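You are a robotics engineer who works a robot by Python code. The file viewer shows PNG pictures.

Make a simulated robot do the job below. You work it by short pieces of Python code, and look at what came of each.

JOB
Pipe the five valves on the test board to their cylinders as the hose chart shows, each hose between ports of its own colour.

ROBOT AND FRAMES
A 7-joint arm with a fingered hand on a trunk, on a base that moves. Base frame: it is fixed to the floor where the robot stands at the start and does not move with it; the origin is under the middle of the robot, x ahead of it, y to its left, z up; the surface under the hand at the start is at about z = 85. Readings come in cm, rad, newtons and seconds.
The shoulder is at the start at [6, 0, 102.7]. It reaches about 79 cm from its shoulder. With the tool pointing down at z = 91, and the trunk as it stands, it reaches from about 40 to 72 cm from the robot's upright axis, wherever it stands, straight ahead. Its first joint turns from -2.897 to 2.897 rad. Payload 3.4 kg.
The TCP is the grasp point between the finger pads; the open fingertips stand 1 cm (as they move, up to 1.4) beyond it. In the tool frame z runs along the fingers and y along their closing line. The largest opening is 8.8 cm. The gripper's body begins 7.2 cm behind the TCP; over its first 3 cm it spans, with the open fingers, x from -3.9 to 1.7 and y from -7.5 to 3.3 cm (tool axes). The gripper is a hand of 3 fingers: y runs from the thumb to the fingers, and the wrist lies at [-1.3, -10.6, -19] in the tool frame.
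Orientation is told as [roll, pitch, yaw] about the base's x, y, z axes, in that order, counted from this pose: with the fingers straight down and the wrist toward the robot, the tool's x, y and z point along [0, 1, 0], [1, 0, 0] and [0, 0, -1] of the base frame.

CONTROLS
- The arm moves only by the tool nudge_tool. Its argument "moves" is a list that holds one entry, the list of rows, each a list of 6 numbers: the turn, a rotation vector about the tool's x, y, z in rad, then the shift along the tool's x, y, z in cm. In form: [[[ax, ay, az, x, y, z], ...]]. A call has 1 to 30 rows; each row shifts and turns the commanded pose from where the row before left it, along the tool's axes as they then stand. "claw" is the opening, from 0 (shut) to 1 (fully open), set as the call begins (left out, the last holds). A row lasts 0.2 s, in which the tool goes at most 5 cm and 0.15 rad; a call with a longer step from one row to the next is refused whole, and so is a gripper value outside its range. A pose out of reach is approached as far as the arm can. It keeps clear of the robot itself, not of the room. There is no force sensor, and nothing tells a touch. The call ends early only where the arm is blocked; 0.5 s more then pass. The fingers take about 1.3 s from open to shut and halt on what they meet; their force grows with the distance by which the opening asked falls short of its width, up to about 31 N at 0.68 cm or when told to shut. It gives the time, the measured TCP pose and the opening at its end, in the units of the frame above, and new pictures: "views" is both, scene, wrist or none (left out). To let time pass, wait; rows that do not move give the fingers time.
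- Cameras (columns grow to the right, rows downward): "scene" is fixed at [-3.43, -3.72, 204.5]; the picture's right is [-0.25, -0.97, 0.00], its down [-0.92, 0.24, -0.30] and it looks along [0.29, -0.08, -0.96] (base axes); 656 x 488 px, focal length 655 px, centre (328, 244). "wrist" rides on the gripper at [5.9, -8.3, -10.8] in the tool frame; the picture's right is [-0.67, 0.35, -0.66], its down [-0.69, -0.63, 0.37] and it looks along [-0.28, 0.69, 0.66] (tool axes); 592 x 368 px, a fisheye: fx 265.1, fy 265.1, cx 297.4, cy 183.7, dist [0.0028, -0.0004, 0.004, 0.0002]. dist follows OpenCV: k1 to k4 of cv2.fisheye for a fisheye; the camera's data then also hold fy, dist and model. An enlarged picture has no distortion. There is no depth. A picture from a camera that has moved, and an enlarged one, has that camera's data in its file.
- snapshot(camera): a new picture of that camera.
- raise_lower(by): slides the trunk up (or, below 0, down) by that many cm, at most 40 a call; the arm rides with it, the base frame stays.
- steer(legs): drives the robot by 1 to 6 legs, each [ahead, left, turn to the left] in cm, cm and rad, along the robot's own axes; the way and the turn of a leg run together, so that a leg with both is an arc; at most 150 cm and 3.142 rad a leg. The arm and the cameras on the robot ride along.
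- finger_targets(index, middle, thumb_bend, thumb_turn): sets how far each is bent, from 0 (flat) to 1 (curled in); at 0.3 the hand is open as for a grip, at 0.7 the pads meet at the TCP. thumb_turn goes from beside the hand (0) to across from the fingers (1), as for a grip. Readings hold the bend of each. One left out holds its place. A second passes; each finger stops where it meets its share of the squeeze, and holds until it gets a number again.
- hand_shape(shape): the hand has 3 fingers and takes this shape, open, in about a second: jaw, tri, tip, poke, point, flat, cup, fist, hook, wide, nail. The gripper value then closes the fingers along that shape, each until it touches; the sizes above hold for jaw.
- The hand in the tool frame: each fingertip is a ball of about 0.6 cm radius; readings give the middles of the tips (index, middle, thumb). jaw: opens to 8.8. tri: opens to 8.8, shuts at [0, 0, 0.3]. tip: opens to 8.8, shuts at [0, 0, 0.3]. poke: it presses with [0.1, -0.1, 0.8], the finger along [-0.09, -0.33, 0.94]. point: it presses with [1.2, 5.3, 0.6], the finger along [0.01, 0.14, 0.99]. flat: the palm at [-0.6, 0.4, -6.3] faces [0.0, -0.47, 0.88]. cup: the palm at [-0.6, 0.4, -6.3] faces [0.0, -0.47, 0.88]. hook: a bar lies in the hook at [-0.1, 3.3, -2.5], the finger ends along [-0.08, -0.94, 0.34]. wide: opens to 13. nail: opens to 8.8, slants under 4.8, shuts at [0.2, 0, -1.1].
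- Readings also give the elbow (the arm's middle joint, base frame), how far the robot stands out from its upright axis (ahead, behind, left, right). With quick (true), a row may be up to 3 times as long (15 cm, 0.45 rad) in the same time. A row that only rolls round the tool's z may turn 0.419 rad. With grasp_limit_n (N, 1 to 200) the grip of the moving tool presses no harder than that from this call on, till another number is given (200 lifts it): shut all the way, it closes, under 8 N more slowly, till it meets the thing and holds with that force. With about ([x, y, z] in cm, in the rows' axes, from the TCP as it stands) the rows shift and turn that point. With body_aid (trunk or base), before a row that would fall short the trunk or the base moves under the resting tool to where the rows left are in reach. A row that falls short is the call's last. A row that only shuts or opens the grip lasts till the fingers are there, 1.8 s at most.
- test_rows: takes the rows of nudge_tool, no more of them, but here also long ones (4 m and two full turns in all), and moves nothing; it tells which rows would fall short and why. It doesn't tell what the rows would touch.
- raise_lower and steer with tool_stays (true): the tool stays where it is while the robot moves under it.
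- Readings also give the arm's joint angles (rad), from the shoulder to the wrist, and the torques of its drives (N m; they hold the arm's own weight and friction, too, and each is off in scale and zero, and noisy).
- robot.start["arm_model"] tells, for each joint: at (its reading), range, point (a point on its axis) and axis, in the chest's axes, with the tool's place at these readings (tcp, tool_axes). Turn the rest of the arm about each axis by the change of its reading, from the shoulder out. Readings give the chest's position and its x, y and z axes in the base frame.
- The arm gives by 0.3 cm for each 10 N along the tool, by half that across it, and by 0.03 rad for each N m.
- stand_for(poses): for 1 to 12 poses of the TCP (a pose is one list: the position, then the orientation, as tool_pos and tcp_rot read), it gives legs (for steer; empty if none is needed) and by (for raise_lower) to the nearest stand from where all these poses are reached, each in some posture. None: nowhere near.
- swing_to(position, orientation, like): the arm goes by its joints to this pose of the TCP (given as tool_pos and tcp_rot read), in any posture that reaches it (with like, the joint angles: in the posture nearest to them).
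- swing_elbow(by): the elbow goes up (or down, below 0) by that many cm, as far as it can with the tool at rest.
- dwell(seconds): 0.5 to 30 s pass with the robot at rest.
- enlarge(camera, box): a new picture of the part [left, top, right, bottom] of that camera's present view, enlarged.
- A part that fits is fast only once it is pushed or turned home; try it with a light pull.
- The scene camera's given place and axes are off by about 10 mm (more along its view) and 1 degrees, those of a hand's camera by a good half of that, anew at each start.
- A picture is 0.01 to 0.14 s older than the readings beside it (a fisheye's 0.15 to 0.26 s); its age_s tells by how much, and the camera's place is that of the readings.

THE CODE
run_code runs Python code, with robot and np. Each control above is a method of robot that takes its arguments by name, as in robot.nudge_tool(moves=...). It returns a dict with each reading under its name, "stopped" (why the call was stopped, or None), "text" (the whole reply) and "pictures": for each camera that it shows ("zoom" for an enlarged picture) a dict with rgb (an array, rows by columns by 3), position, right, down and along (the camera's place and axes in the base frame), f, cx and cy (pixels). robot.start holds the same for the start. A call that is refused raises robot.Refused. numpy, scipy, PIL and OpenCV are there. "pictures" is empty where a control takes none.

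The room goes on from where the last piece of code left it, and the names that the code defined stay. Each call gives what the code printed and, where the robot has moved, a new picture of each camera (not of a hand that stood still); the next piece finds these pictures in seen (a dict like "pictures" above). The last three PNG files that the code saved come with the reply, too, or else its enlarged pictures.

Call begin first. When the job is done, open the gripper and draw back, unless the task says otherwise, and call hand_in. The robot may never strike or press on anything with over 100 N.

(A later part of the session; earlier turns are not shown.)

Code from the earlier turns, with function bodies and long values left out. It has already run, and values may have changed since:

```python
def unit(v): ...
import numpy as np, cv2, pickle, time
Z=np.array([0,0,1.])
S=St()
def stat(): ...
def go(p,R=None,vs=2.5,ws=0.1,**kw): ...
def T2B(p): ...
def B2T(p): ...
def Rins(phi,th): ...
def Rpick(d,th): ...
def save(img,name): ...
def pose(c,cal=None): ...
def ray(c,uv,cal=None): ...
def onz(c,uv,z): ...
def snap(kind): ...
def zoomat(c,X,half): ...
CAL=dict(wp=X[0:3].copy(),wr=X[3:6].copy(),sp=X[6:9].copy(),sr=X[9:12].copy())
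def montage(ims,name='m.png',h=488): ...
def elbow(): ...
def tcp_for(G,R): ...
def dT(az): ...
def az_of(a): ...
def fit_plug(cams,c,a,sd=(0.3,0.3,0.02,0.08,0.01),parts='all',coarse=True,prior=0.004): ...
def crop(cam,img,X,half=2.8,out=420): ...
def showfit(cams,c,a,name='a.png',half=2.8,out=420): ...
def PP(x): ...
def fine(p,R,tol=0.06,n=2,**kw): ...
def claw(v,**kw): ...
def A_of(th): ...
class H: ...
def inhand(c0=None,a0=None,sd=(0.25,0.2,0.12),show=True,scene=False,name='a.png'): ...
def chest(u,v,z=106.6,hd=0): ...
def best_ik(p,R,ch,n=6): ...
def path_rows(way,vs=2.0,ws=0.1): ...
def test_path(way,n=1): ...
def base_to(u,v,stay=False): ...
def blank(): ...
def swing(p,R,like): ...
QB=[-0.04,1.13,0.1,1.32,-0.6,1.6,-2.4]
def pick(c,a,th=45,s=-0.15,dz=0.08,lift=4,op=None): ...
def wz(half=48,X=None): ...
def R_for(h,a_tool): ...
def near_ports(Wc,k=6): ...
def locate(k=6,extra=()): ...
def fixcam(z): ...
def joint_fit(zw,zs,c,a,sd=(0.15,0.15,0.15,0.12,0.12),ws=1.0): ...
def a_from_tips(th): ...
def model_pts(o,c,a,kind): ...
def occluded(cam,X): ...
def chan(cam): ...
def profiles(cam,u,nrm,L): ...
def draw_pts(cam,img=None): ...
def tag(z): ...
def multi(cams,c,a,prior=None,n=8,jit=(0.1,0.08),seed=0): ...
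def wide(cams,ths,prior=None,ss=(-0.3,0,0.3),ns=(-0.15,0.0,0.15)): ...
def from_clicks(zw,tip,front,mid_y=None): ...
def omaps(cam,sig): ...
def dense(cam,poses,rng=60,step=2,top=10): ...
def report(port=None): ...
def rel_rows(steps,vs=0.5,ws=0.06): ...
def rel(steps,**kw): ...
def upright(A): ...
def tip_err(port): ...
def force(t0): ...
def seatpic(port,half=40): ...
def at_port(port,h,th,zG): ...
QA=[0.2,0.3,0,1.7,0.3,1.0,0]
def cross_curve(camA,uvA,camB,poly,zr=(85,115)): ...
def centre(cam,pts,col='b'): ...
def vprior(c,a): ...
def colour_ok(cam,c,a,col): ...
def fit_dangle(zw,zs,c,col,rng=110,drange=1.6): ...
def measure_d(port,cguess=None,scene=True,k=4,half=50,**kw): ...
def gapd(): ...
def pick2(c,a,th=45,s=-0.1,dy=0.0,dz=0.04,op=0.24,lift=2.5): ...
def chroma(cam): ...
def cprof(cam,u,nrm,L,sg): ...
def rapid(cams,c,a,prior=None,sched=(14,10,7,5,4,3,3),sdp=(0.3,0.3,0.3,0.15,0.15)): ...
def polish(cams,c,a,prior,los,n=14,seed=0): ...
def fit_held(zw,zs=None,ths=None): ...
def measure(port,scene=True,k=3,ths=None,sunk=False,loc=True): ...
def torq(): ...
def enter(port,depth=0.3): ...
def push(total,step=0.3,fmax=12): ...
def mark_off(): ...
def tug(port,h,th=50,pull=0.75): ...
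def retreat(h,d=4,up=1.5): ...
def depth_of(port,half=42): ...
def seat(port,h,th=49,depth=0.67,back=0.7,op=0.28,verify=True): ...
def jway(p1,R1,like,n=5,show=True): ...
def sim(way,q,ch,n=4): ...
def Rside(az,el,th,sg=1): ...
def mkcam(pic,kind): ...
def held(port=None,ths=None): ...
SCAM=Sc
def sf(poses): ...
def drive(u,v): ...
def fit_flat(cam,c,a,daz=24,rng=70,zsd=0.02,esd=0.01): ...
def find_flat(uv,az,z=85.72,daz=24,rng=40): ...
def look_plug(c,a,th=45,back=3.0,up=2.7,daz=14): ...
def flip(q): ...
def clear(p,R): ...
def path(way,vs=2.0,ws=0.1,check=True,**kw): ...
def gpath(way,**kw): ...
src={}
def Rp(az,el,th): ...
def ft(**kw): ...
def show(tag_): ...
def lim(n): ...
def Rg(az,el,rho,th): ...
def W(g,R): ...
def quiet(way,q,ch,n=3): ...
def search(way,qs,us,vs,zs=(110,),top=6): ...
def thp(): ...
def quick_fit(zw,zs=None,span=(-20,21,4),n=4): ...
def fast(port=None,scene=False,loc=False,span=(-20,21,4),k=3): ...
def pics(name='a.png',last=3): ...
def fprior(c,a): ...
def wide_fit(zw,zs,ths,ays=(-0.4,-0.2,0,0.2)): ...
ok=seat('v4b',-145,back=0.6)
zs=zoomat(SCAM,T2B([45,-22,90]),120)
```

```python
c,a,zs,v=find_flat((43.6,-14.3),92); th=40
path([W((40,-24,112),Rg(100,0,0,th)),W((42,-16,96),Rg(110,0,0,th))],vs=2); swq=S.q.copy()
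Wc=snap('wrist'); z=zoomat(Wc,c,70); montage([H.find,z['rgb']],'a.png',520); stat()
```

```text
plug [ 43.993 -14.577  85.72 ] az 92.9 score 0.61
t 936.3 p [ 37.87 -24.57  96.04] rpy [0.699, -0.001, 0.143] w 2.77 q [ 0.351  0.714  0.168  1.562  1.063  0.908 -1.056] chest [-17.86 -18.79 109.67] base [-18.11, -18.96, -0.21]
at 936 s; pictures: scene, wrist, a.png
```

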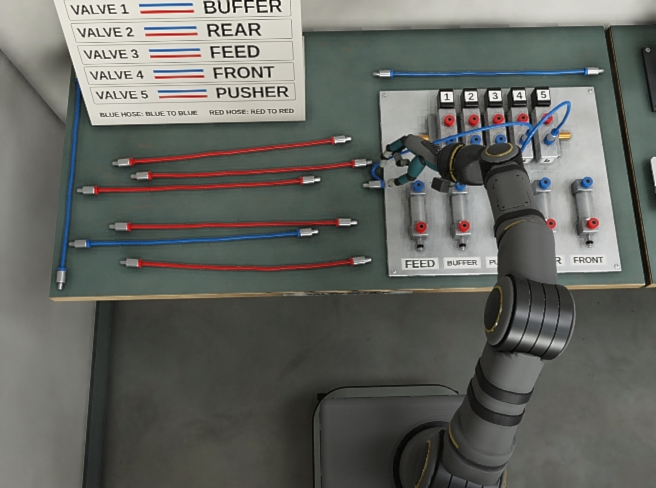

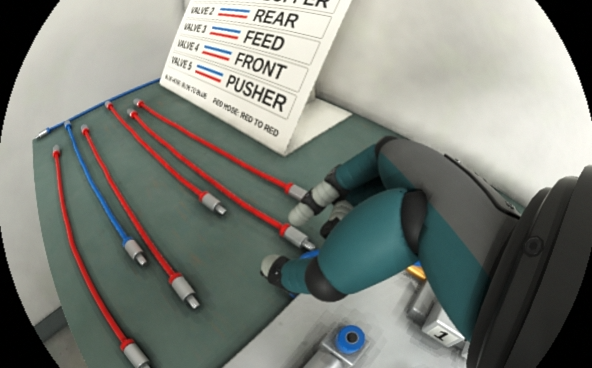

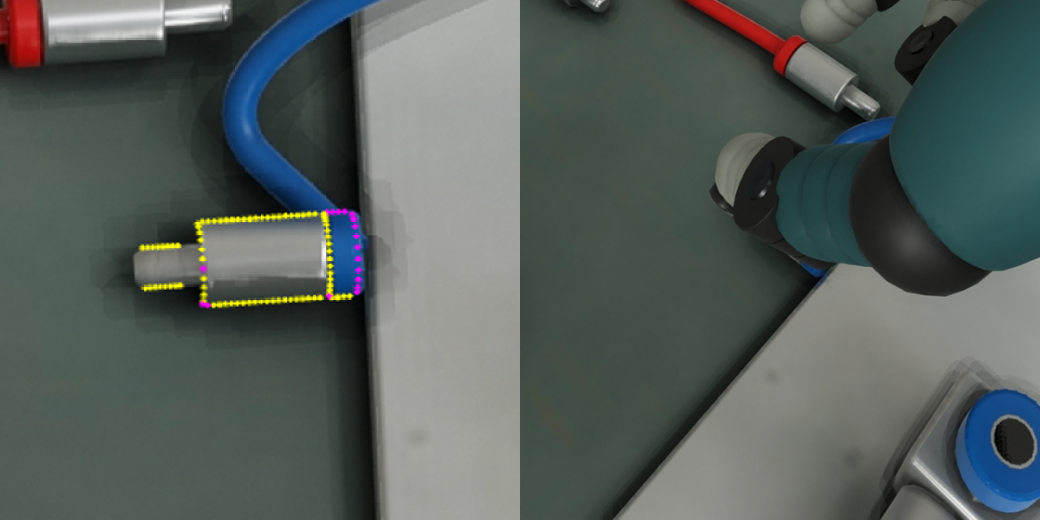

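```python
H.col='b'; th=32
c1,a1,v=look_plug(c,a,th,back=2.2,up=4.6); Wc=snap('wrist'); z=zoomat(Wc,c,70); montage([H.look,z['rgb']],'a.png',520); show('open')
```

```text
wrist fit [ 44.092 -14.54   85.721] az 93.6 score 0.76 shift [0.099 0.037 0.002]
open [[0.01, 1.8, 0.32], [-0.83, -0.36, -3.94], [0.1, -1.95, 0.26]] [0.59, 0.93, 0.57, 1.0] 2.77
at 938 s; pictures: scene, wrist, a.png
```

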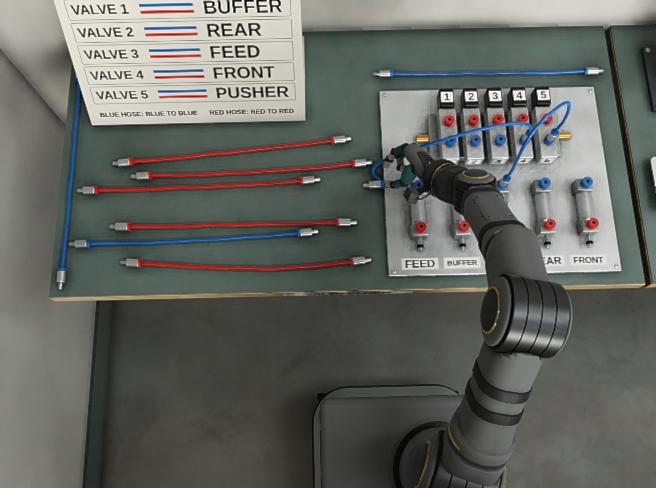

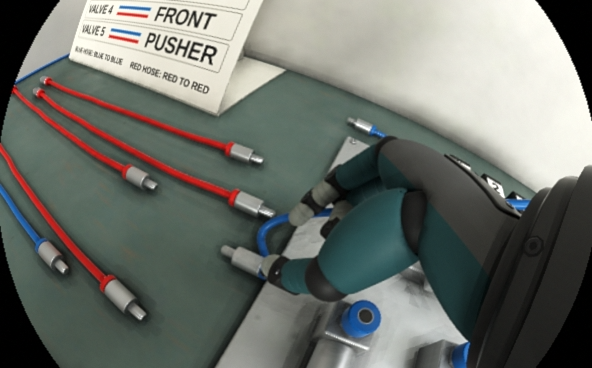

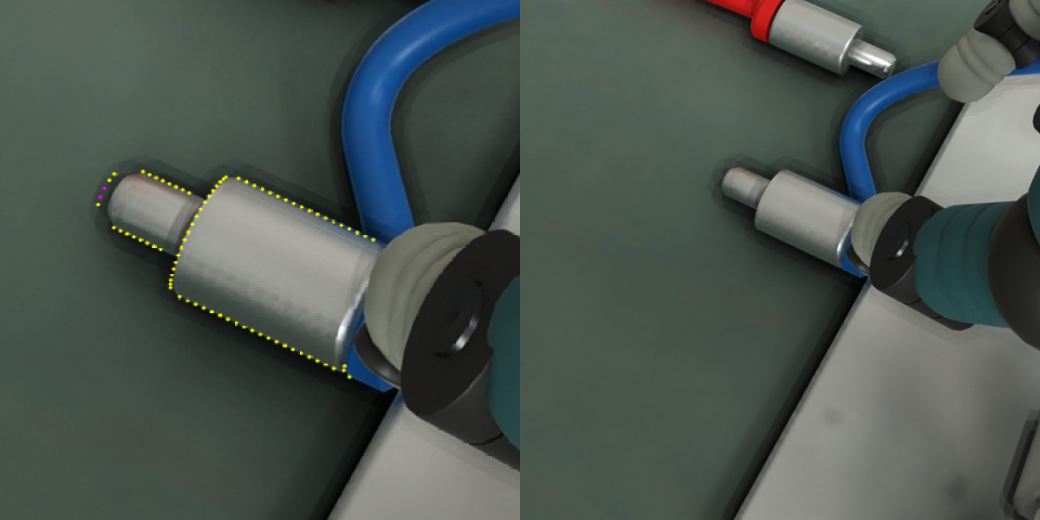

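```python
R=Rg(102,0,0,30); ti=S.tips[0].copy()
def at_tip(g,R,t): return (T2B(g)-R@t,R)
path([at_tip((45.25,-12.35,88.5),R,ti)],vs=1.2); path([at_tip((45.25,-12.35,85.74),R,ti)],vs=0.5)
path([at_tip((43.55,-12.6,85.74),R,ti)],vs=0.25); path([at_tip((43.8,-12.5,85.9),R,ti),at_tip((43.8,-12.5,88.5),R,ti)],vs=0.5)
c1,a1,v=look_plug(T2B([43.5,-14.7,85.72]),dT(115),32,back=2.4,up=4.0,daz=25); Wc=snap('wrist'); z=zoomat(Wc,c,70); montage([H.look,z['rgb']],'a.png',520)
```

```text
wrist fit [ 43.613 -14.522  85.724] az 110.6 score 0.81 shift [0.113 0.178 0.004]
at 946 s; pictures: scene, wrist, a.png
```

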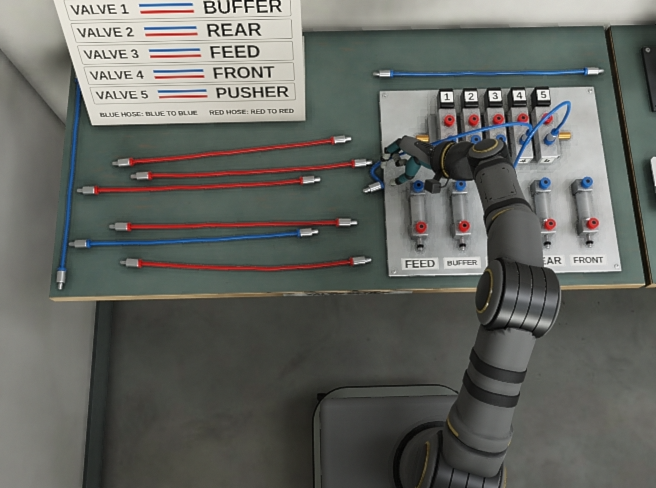

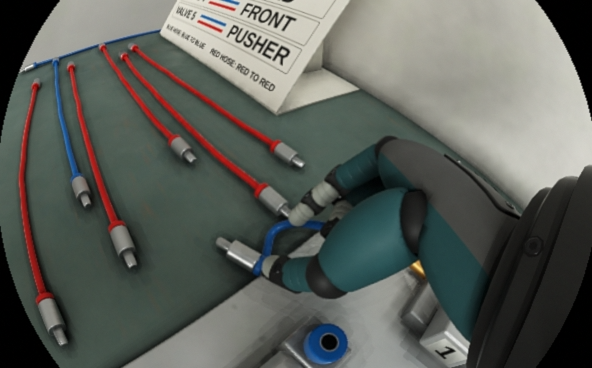

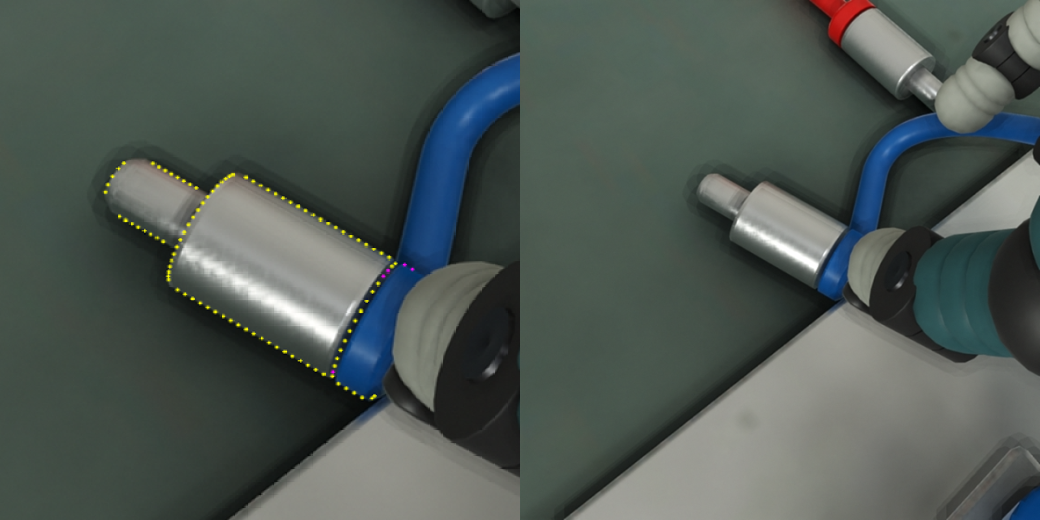

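```python
wayUp=[W((43.5,-14.3,85.7),Rg(110,0,0,32)),W((44,-14,97),Rg(105,0,0,35)),W((46,-20,118),Rg(100,35,10,40)),W((49,-36,130),Rg(95,75,30,45)),W((50.1,-42.5,132),Rg(95,90,50,47)),W((50.1,-42.5,137),Rg(95,90,50,47))]
wayDn=[W((48,-40,131),Rg(100,60,65,47)),W((42,-36,123),Rg(110,0,80,47)),W((37,-44,112),Rg(130,-60,65,47)),W((39.5,-52,101),Rins(20,47)),W((41.9,-53.5,93),Rins(20,47))]
out=search(wayUp+wayDn,[list(S.q),QA],(-22,-18,-14,-10),(-46,-40,-34,-28,-22),top=8)
```

```text
margin 0.32 base (-22,-46,110) posture 1 elbow z 113 [-0.22  1.44  0.31  0.56  0.46  0.58 -0.3 ] [ 0.77  1.28  0.86  0.89  0.14  1.16 -2.67]
margin 0.30 base (-22,-40,110) posture 1 elbow z 111 [-0.06  1.32  0.37  0.8   0.53  0.54 -0.5 ] [ 0.69  1.43  0.81  0.47  0.15  1.43 -2.7 ]
margin 0.24 base (-18,-34,110) posture 1 elbow z 112 [ 0.18  1.12  0.47  1.25  0.69  0.43 -0.8 ] [ 0.84  1.42  0.85  0.51  0.09  1.51 -2.76]
margin 0.23 base (-18,-40,110) posture 1 elbow z 116 [ 0.05  1.16  0.46  1.18  0.62  0.37 -0.65] [ 0.96  1.27  0.93  0.98  0.07  1.23 -2.72]
margin 0.22 base (-14,-34,110) posture 1 elbow z 115 [ 0.29  1.03  0.57  1.5   0.79  0.31 -0.97] [ 1.09  1.29  0.95  0.97  0.03  1.34 -2.78]
margin 0.20 base (-18,-46,110) posture 1 elbow z 115 [-0.12  1.21  0.42  1.03  0.53  0.35 -0.46] [ 0.96  1.19  0.95  1.22  0.11  1.04 -2.69]
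margin 0.17 base (-14,-28,110) posture 1 elbow z 109 [ 0.39  1.01  0.52  1.52  0.83  0.42 -1.07] [ 0.85  1.52  0.84  0.24  0.06  1.73 -2.83]
margin 0.17 base (-22,-40,110) posture 0 elbow z 112 [-0.18  1.29  0.06  0.81  0.93  0.62 -0.64] [ 0.65  1.4   0.62  0.47  0.33  1.44 -2.74]
at 946 s; pictures: none, as the robot has not moved
```

```python
go(S.p+Z*3,S.R,vs=1); base_to(-18,-38,stay=True); stat(); print(B2T(S.cp),elbow())
c1,a1,v=look_plug(c1,a1,32,back=2.4,up=4.0); save(H.look,'a.png')
print(test_path([(tcp_for(c1,Rpick(a1,32)),Rpick(a1,32))]+wayUp[1:]+wayDn))
```

```text
t 950.7 p [ 39.95 -26.04  93.11] rpy [0.56, -0.011, 0.228] w 2.51 q [-0.037  0.986  0.15   1.122  0.89   0.709 -0.763] chest [-25.62 -33.61 109.51] base [-25.44, -33.35, -0.209]
[-18.129 -38.175 109.51 ] [ 11.431 -36.885 121.19 ]
wrist fit [ 43.63  -14.526  85.728] az 110.0 score 0.85 shift [ 0.018 -0.004  0.004]
True
at 952 s; pictures: scene, wrist, a.png
```

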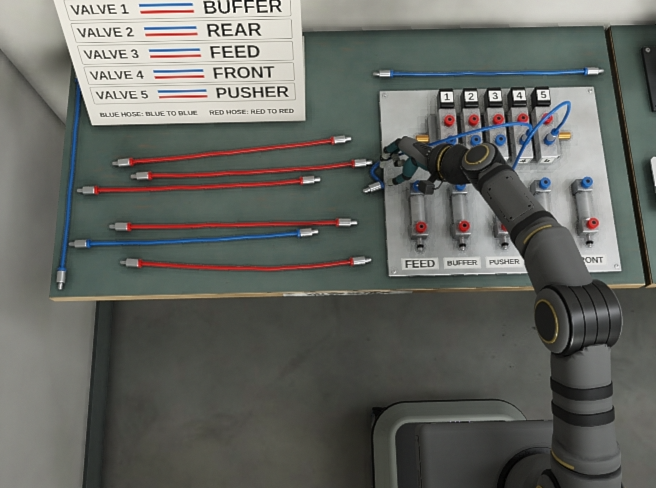

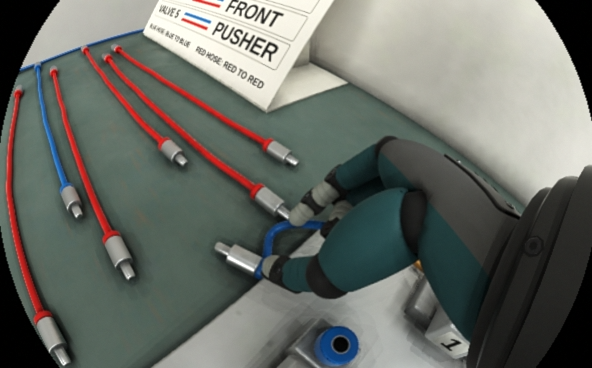

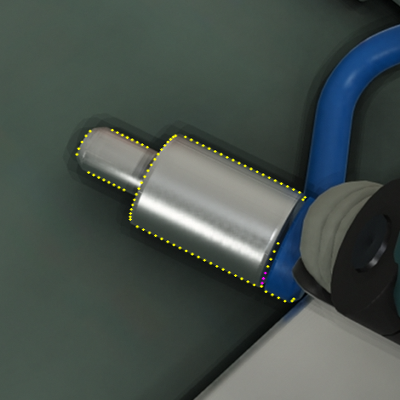

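```python
ok=pick2(c1,a1,32,s=0.2,dy=-0.1); print(ok,S.tips[[0,2]]); H.log=[]
if ok: fast(span=(-16,17,4)); pics(last=1)
zs=zoomat(SCAM,c1,55); save(zs['rgb'],'b.png')
```

```text
pick err [-0.12   0.089  0.044] tip gaps 2.22 2.27 2.03 mid [0.09 0.01 0.2 ]
True [[ 0.19  0.98  0.31]
 [ 0.06 -1.04  0.21]]
t959 score 0.39/0.00 th 43.1 ay 0.09 c [-0.202 -0.034 -0.019] dtip -0.00 axis [-0.253  0.948 -0.191]
at 959 s; pictures: scene, wrist, a.png, b.png
```

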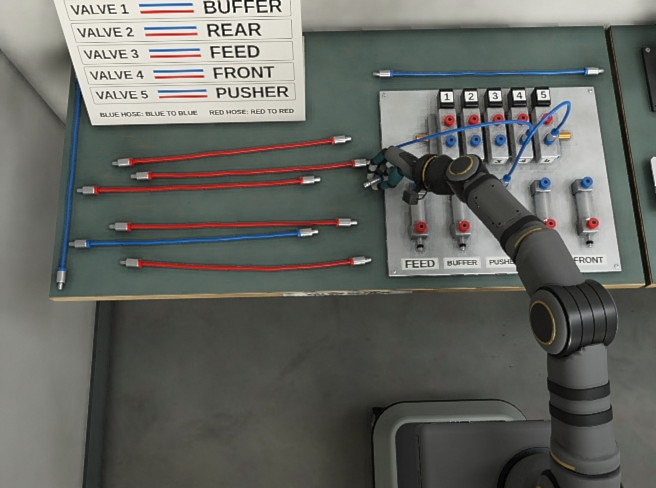

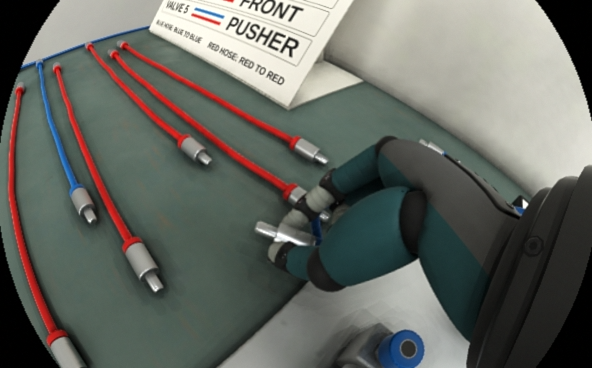

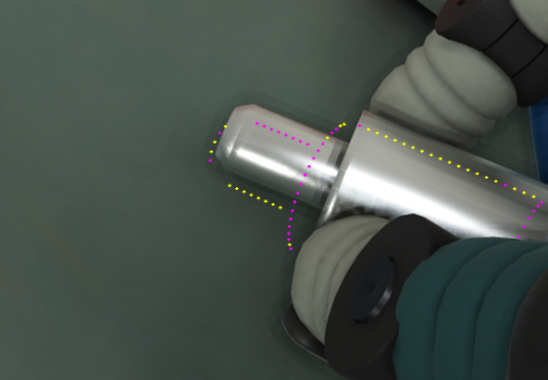

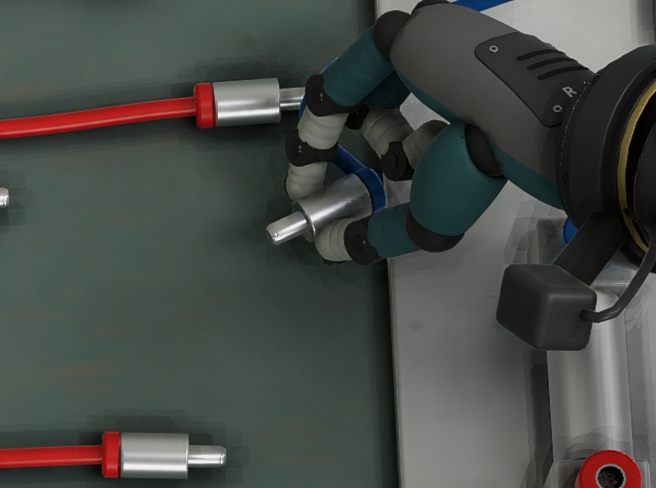

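```python
Wc=snap('wrist'); z=zoomat(Wc,S.p+S.R@(H.c+0.6*H.a),46); H.p,H.R,H.cj=z['p'].copy(),z['R'].copy(),CAL; zw=tag(z); H.t=S.r['time_s']
wide_fit(zw,None,np.arange(14,50,3),ays=(-0.2,0,0.2)); report(); H.shots.append((zw,None,None,H.C)); pics(last=1)
def pinch_s():
    mid=(S.tips[0]+S.tips[2])/2; n=unit(np.cross([0,1.,0],H.a))*-1; d=mid-H.c
    print('pinch at s %.2f, plug outward by %.2f, gap %.2f'%(d@H.a,-d@np.array([-H.a[2],0,H.a[0]]),gapd()))
pinch_s()
```

```text
t959 score 0.70/0.00 th 27.5 ay -0.10 c [-0.243  0.038 -0.174] dtip -0.00 axis [-0.435  0.897  0.079]
pinch at s 0.53, plug outward by -0.21, gap 2.03
at 959 s; pictures: a.png
```

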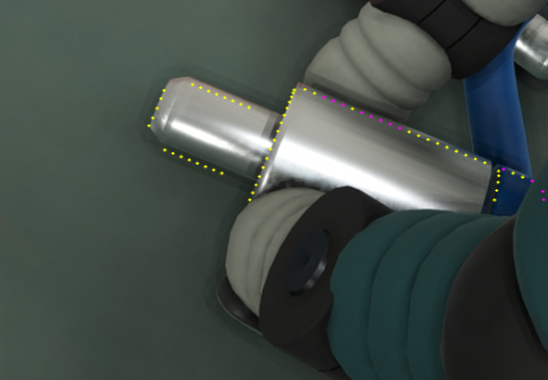

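```python
way=[W((44,-15,97),Rg(108,0,0,30)),W((46,-21,117),Rg(100,35,10,32)),W((49,-36,128),Rg(95,75,30,34)),W((50.1,-42.5,130.5),Rg(95,90,45,34))]
path(way,vs=2.2,ws=0.12); print(gapd()); fast(span=(-12,13,4)); pinch_s(); stat()
Wc=snap('wrist'); save(Wc['rgb'],'b.png'); pics(last=1)
```

```text
2.0210145966815776
t965 score 0.51/0.00 th 40.2 ay -0.02 c [-0.31   0.006 -0.377] dtip 0.00 axis [0.051 0.101 0.994]
pinch at s 0.63, plug outward by -0.31, gap 2.02
t 964.8 p [ 40.09 -52.23 130.36] rpy [2.162, -0.004, -0.903] w 1.25 q [ 0.62   0.6    0.557  1.517  2.653  0.922 -1.037] chest [-25.53 -33.64 109.42] base [-25.43, -33.34, -0.209]
at 965 s; pictures: scene, wrist, b.png, a.png
```

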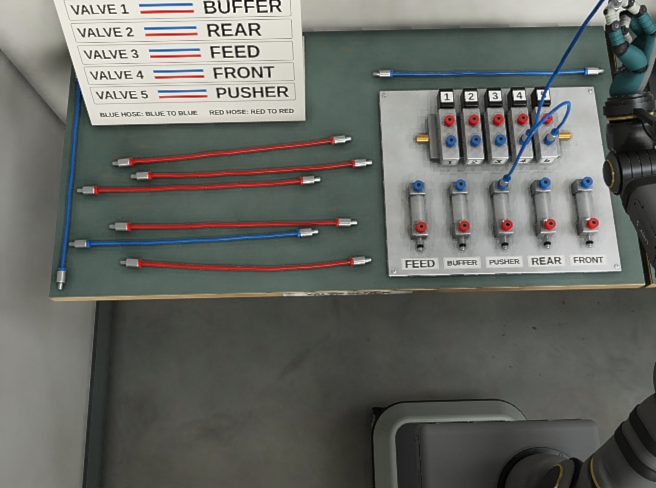

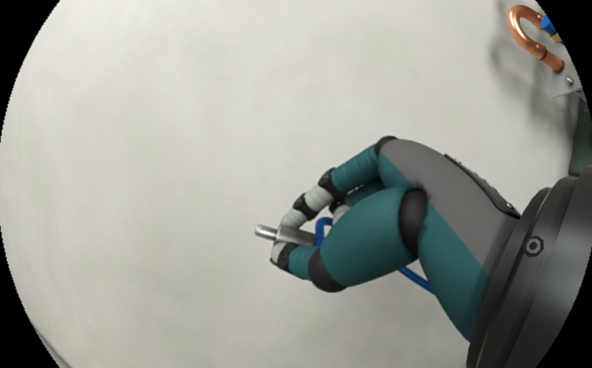

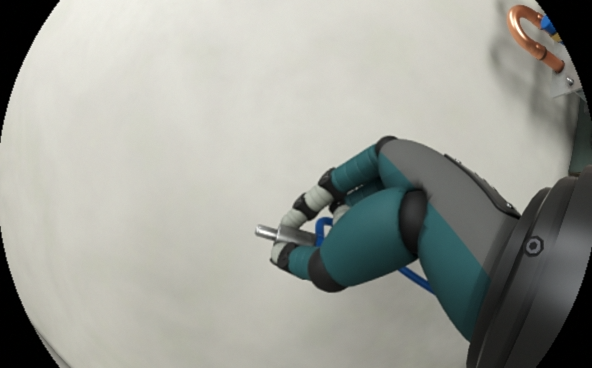

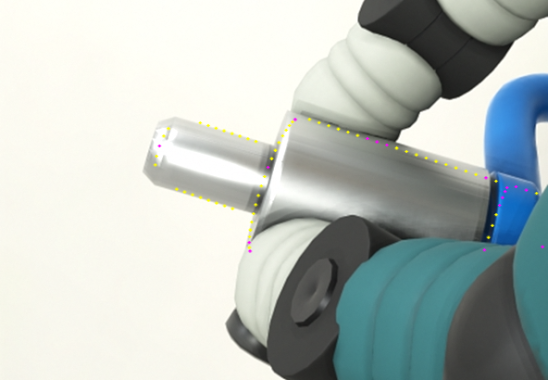

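```python
R=S.R.copy(); H.p,H.R=S.p.copy(),S.R.copy()
rel([(Z*0.5,np.zeros(3),0.4)]); t0=torq(); z0=S.p[2]; cmd=0; ims=[]
for k in range(16):
    dz=0.7 if z0+cmd<133.6 else 0.35
    rel([(Z*dz,np.zeros(3),0.35)]); cmd+=dz; F=force(t0); print('z cmd %.2f is %.2f'%(z0+cmd,S.p[2]),np.round(F,1),'gap %.2f'%gapd(),S.tips[2])
    if F[2]>3.2 or gapd()<1.6 or z0+cmd>137.2: break
Wc=snap('wrist'); z=zoomat(Wc,S.p+S.R@np.array([-1.5,0.5,-0.7]),75)
rel([(-Z*1.5,np.zeros(3),0.75)]); Wc=snap('wrist'); z2=zoomat(Wc,S.p+S.R@np.array([-1.5,0.5,-0.7]),75); montage([z['rgb'],z2['rgb']],'a.png',520)
```

```text
z cmd 131.63 is 131.69 [1.5 0.  0.5] gap 2.02 [-0.25 -0.99  0.21]
z cmd 132.33 is 132.38 [ 0.5 -0.5  0.5] gap 2.02 [-0.25 -0.99  0.21]
z cmd 133.03 is 133.11 [ 1.3 -0.3  0.7] gap 2.02 [-0.25 -0.99  0.21]
z cmd 133.73 is 133.74 [ 2.  -0.3  1.2] gap 2.02 [-0.25 -0.99  0.21]
z cmd 134.08 is 134.04 [ 1.8 -0.2  1.1] gap 2.07 [-0.25 -0.99  0.21]
z cmd 134.43 is 134.53 [ 3.5 -0.5  2.2] gap 1.86 [-0.19 -0.82  0.11]
z cmd 134.78 is 134.77 [ 1.7 -0.2  2.3] gap 1.92 [-0.41 -0.83  0.13]
z cmd 135.13 is 135.18 [3.9 0.1 5.1] gap 1.85 [-0.93 -0.81  0.02]
at 973 s; pictures: scene, wrist, a.png
```

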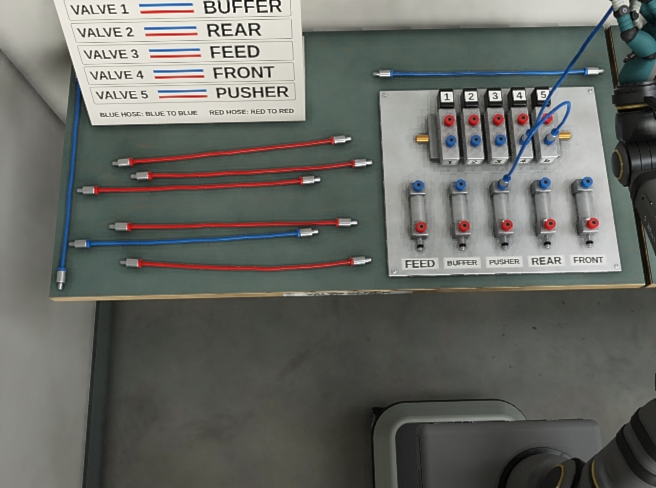

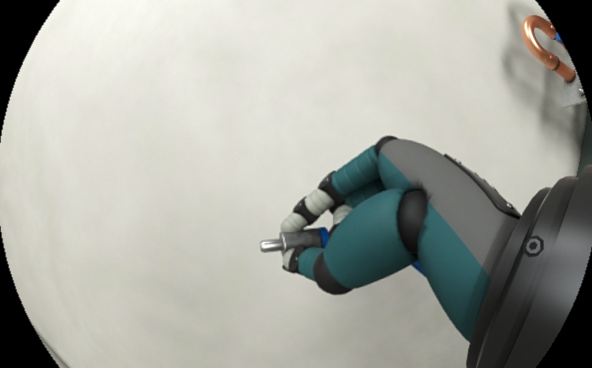

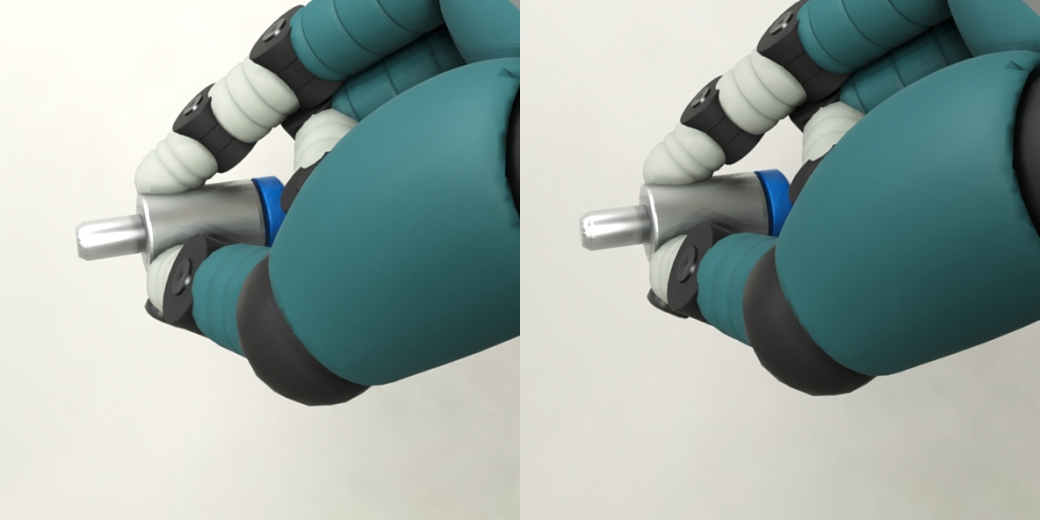

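```python
path([W((44,-36,130),Rg(110,75,40,50))],vs=1.5,ws=0.08)
Wc=snap('wrist'); z=zoomat(Wc,S.p+S.R@(H.c+0.4*H.a),50); H.p,H.R,H.cj=z['p'].copy(),z['R'].copy(),CAL; zw=tag(z); H.t=S.r['time_s']
zs=zoomat(SCAM,S.p-Z*4,70)
wide_fit(zw,None,np.arange(44,84,3),ays=(-0.3,-0.1,0.1)); report(); pinch_s(); montage([draw_pts(zw),zs['rgb']],'a.png',520)
```

```text
t975 score 0.11/0.00 th 76.0 ay 0.09 c [ 0.344  0.33  -0.316] dtip 0.00 axis [0.158 0.586 0.795]
pinch at s 0.05, plug outward by 0.49, gap 2.39
at 975 s; pictures: scene, wrist, a.png
```

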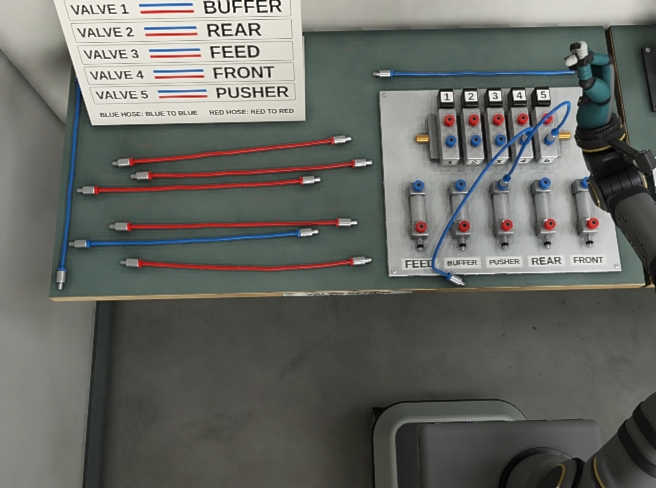

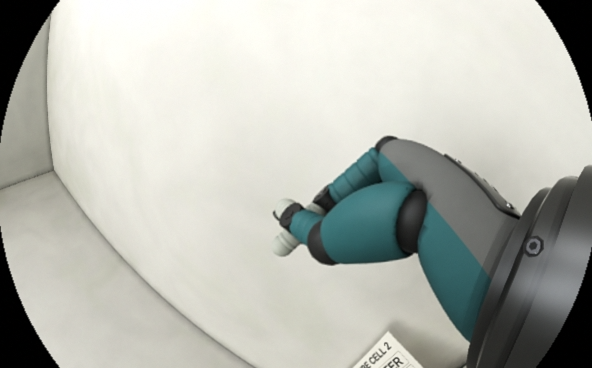

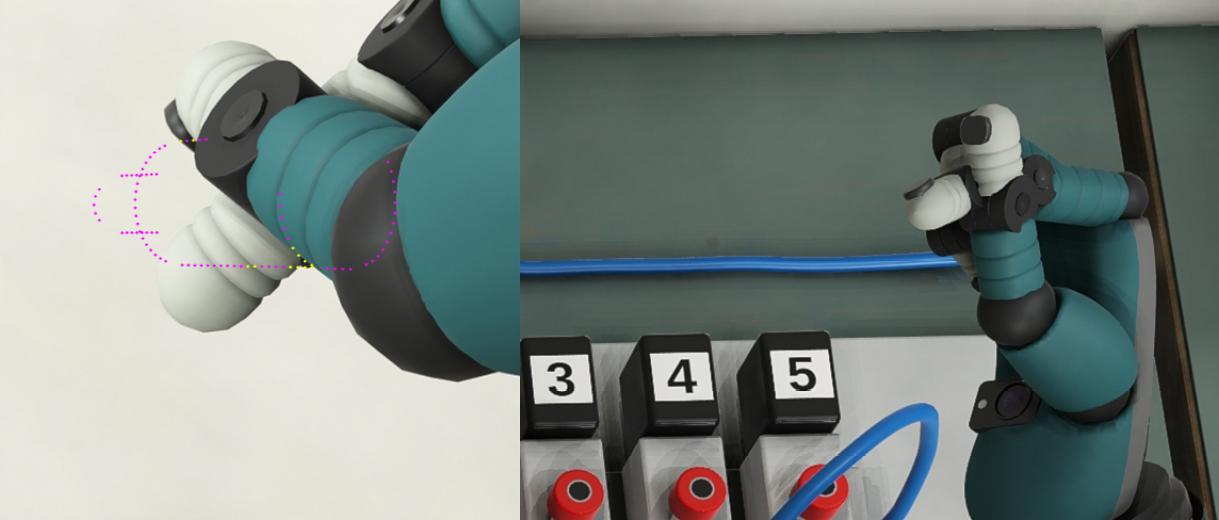

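```python
claw(0.28); show('open')
path([W((42,-48,120),Rg(100,20,30,45))],vs=2,ws=0.12)
zs=zoomat(SCAM,T2B([28,-28,86]),55); z2=zoomat(SCAM,T2B([40,-35,92]),110); montage([zs['rgb'],z2['rgb']],'a.png',520); stat()
```

```text
open [[0.01, 1.87, 0.41], [-0.66, -0.33, -3.99], [0.1, -1.91, 0.3]] [0.58, 0.93, 0.6, 1.0] 2.1
t 978.1 p [ 31.03 -55.97 120.11] rpy [1.179, -0.492, -0.224] w 2.27 q [ 0.7    0.719  0.173  1.197  1.541  1.361 -0.965] chest [-25.42 -33.68 110.06] base [-25.43, -33.34, -0.209]
at 978 s; pictures: scene, wrist, a.png
```

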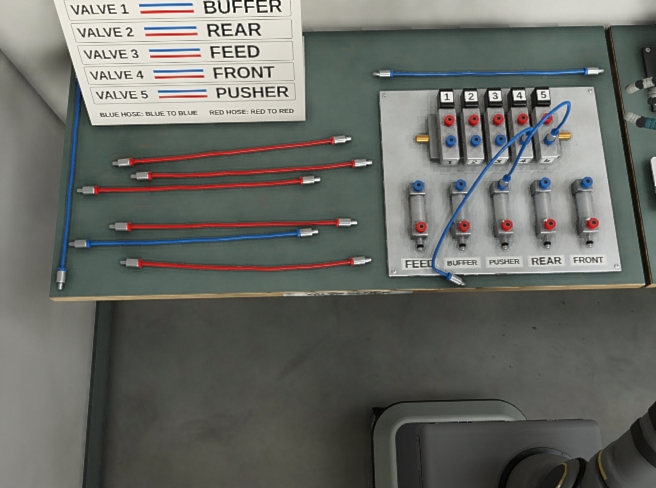

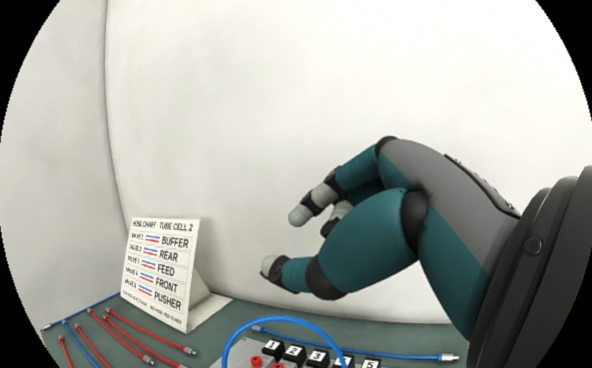

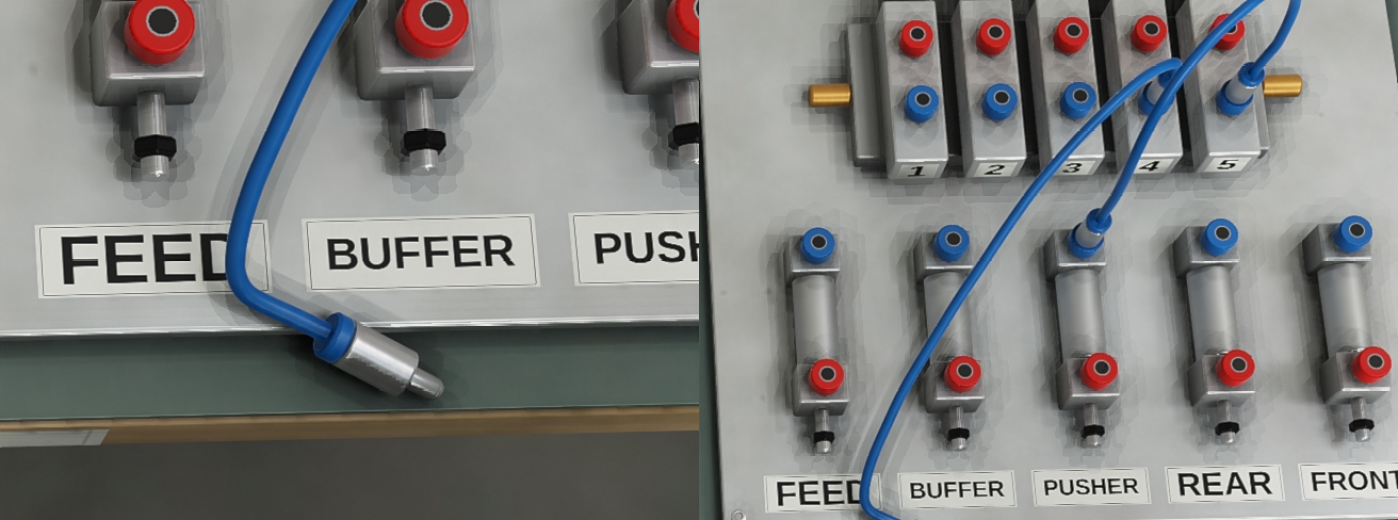

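```python
zs=zoomat(SCAM,T2B([26,-29,86]),55); save(zs['rgb'],'a.png')
way=[W((25.4,-29.7,86.2),Rg(-122,-18,-22,45)),W((26,-31,93),Rg(-122,-20,-25,45)),W((30,-44,104),Rg(-125,-50,-25,45)),W((39,-53,102),Rins(40,45)),W((41.9,-53.5,93),Rins(40,45))]
out=search(way,[QB,[0.2,1.2,0.3,1.0,2.4,-1.5,0.3],[0.8,1.2,0.8,1.2,0,1.4,-2.7]],(-26,-20,-14,-8),(-50,-42,-34,-26,-18,-10),top=10)
```

```text
margin 0.20 base (-20,-50,110) posture 2 elbow z 112 [-0.26  1.23  0.5   0.87 -0.29  1.57 -1.61] [ 0.63  1.42  0.97  0.61 -0.02  1.51 -2.81]
margin 0.19 base (-20,-50,110) posture 1 elbow z 108 [-0.23  1.25  0.58  0.87  2.77 -1.58  1.56] [ 0.69  1.67  1.71  0.61  2.37 -1.59  0.53]
margin 0.14 base (-20,-50,110) posture 0 elbow z 113 [-0.34  1.2   0.31  0.87 -0.12  1.55 -1.68] [ 0.59  1.37  0.78  0.61  0.18  1.52 -2.86]
margin 0.13 base (-14,-50,110) posture 2 elbow z 117 [-0.19  1.02  0.54  1.31 -0.27  1.35 -1.52] [ 0.94  1.23  1.    1.21  0.01  1.27 -2.85]
margin 0.12 base (-14,-50,110) posture 1 elbow z 107 [-0.16  1.04  0.6   1.31  2.83 -1.36  1.65] [ 1.06  1.69  1.65  1.21  2.39 -1.42  0.68]
margin 0.10 base (-14,-42,110) posture 2 elbow z 114 [ 0.01  0.91  0.54  1.54 -0.3   1.28 -1.63] [ 0.94  1.34  1.    0.89 -0.06  1.53 -2.9 ]
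margin 0.10 base (-14,-42,110) posture 1 elbow z 108 [ 0.02  0.91  0.55  1.54  2.83 -1.28  1.52] [ 1.02  1.66  1.64  0.89  2.43 -1.63  0.5 ]
margin 0.10 base (-8,-50,110) posture 1 elbow z 107 [-0.1   0.91  0.67  1.62  2.84 -1.21  1.75] [ 1.31  1.7   1.61  1.56  2.38 -1.34  0.75]
margin 0.04 base (-8,-42,110) posture 1 elbow z 108 [ 0.07  0.78  0.61  1.83  2.85 -1.14  1.59] [ 1.32  1.66  1.6   1.31  2.44 -1.53  0.58]
margin 0.01 base (-8,-42,110) posture 2 elbow z 117 [ 0.06  0.77  0.59  1.83 -0.28  1.14 -1.56] [ 1.21  1.23  1.06  1.32 -0.08  1.38 -2.92]
at 978 s; pictures: a.png
```

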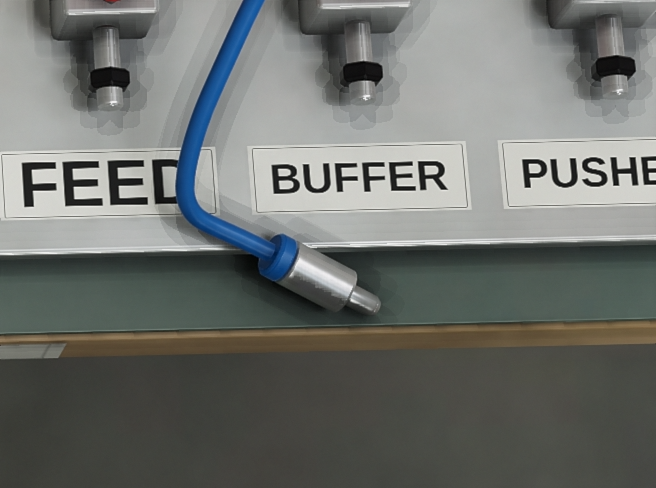

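```python
drive(-20,-49)
way=[W((32,-45,116),Rg(140,0,10,45)),W((26,-36,110),Rg(190,-10,-10,45)),W((26,-28,100),Rg(-122,-18,-22,45))]
sim(way,S.q,(S.cp,S.cR)); path(way,vs=2.2,ws=0.12)
c=T2B([25.4,-29.5,86.2]); a=dT(-122)*np.cos(0.3)-Z*np.sin(0.3); R=Rg(-122,-18,-22,45); up_=R@np.array([0.707,0,-0.707])
path([(tcp_for(c+up_*3.2-2.4*a,R),R)],vs=1.2); stat()
Wc=snap('wrist'); z=zoomat(Wc,c,48); z['tips']=S.tips.copy(); zs=zoomat(SCAM,c,55); montage([z['rgb'],zs['rgb']],'a.png',520)
```

```text
[ 32.15  -45.163 116.16 ] q [ 0.413  0.751  0.222  0.954  0.923  1.71  -0.884] err 0.00 elbow [  4.729 -56.314 127.053] wrist [ 35.01  -64.019 126.655]
[ 26.18  -35.94  110.196] q [-0.01   0.909  0.309  0.698  0.351  1.999 -1.124] err 0.01 elbow [  8.452 -47.615 123.722] wrist [ 39.063 -42.049 126.64 ]
[ 26.034 -27.83  100.211] q [-0.376  1.06   0.307  0.664 -0.079  1.884 -1.655] err 0.01 elbow [  8.154 -39.012 120.175] wrist [ 35.033 -23.09  119.455]
t 987.6 p [ 19.03 -32.14  89.96] rpy [0.445, 0.361, 2.252] w 2.27 q [-0.302  1.173  0.449  0.834 -0.22   1.639 -1.621] chest [-29.91 -43.66 110.05] base [-29.79, -43.85, -0.207]
at 988 s; pictures: scene, wrist, a.png
```

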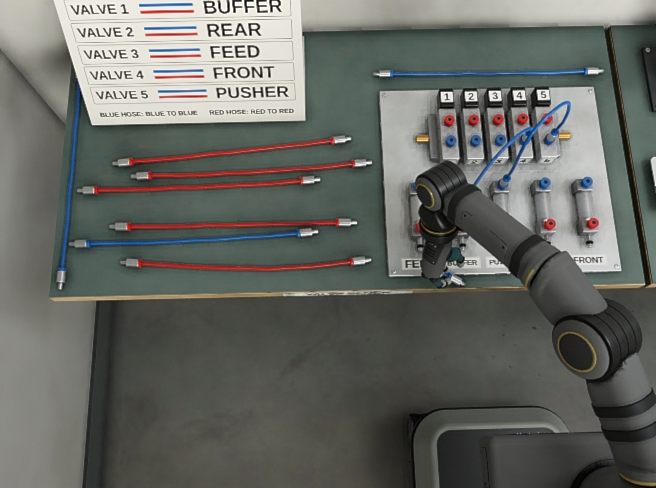

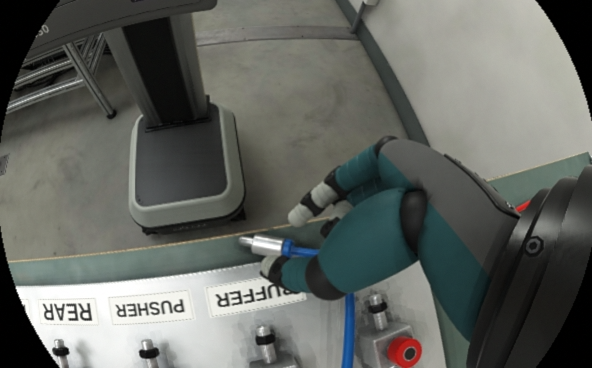

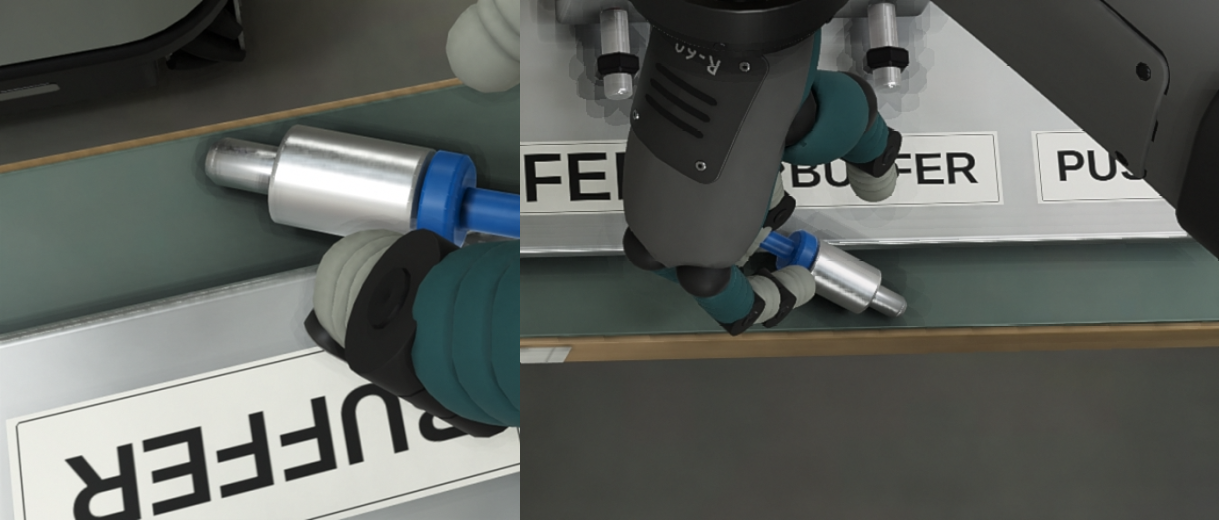

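```python
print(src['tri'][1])
def tri2(cA,uA,cB,uB):
    o1,d1=ray(cA,np.array(uA,float)); o2,d2=ray(cB,np.array(uB,float)); t=np.linalg.lstsq(np.c_[d1,-d2],o2-o1,rcond=None)[0]
    P1,P2=o1+d1*t[0],o2+d2*t[1]; return (P1+P2)/2,np.linalg.norm(P1-P2)
T,e1=tri2(z,(236,180),zs,(359,291)); Cc,e2=tri2(z,(535,224),zs,(256,232)); L,e3=tri2(z,(8,478),zs,(451,191))
print(B2T(T),e1,B2T(Cc),e2,np.linalg.norm(T-Cc),'label',B2T(L),e3)
a0=unit(T-Cc); c0=T-a0*2.2
def tipprior(c,a): return np.array([((c+a*2.05)[2]-85.3)/0.08])
o,_=pose(z); cf,af,v=polish([z],c0,a0,tipprior,unit(c0-o),n=30); print(B2T(cf),B2T(af),az_of(af),np.degrees(np.arcsin(af[2])),v)
save(draw_pts(z),'a.png')
for uv in [(10,384),(340,308)]: print('edge',B2T(onz(z,np.array(uv,float),L[2])))
```

```text
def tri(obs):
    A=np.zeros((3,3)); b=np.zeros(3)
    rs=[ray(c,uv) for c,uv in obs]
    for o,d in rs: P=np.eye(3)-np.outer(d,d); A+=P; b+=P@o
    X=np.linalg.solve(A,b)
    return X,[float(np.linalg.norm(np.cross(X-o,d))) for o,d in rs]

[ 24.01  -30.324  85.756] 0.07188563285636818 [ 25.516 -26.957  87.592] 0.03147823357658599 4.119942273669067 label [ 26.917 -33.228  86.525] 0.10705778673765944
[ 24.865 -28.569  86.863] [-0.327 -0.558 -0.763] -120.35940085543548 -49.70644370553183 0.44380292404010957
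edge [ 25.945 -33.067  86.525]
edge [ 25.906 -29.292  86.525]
at 988 s; pictures: a.png
```

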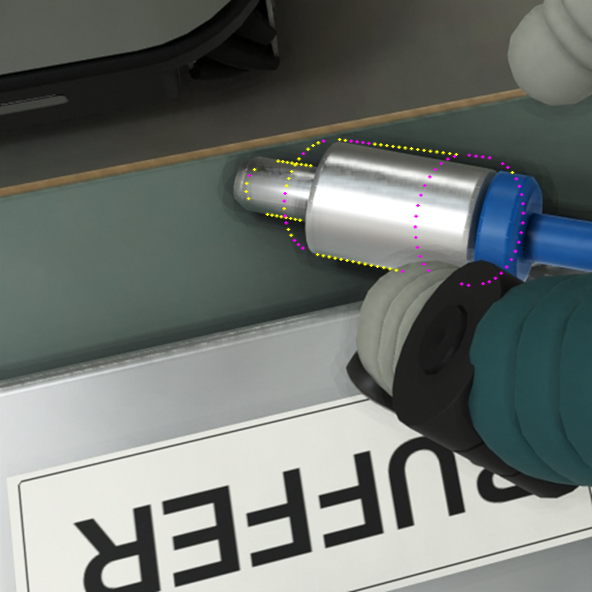

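```python
res=[]
for el in (-10,-16,-22,-28):
    T=onz(z,np.array([238.,181]),85.3+0.15*np.sin(np.radians(el))+0.05); o,d=ray(z,np.array([530.,223]))
    zc=T[2]-3.75*np.sin(np.radians(el)); Cc=onz(z,np.array([530.,223]),zc); a0=unit(T-Cc); c0=T-2.2*a0
    c_,a_,v=rapid([z],c0,a0,tipprior,sched=(10,7,5,4,3,3)); res.append((v,c_,a_)); print(el,'len %.2f'%np.linalg.norm(T-Cc),'score %.2f'%v,B2T(c_),'az %.1f el %.1f'%(az_of(a_),np.degrees(np.arcsin(a_[2]))))
v,cf,af=max(res,key=lambda b:b[0]); rapid([z],cf,af,tipprior,sched=(3,)); im=draw_pts(z)
cs,as_,v2=rapid([zs],cf,af,lambda c,a:np.array([(c[2]-cf[2])/0.03,(a[2]-af[2])/0.02]),sched=(20,14,10,7,5,4,3)); print('scene',B2T(cs),az_of(as_),v2)
montage([im,draw_pts(zs)],'a.png',520)
```

```text
-10 len 3.86 score 0.38 [ 24.794 -28.25   85.671] az -112.2 el -10.2
-16 len 3.90 score 0.45 [ 24.806 -28.291  85.815] az -113.0 el -14.5
-22 len 3.98 score 0.30 [ 24.766 -28.404  86.053] az -113.0 el -21.5
-28 len 4.08 score 0.41 [ 24.819 -28.51   86.308] az -116.2 el -29.2
scene [ 24.727 -28.375  85.815] -109.74372603558422 0.1802321287177845
at 988 s; pictures: a.png
```

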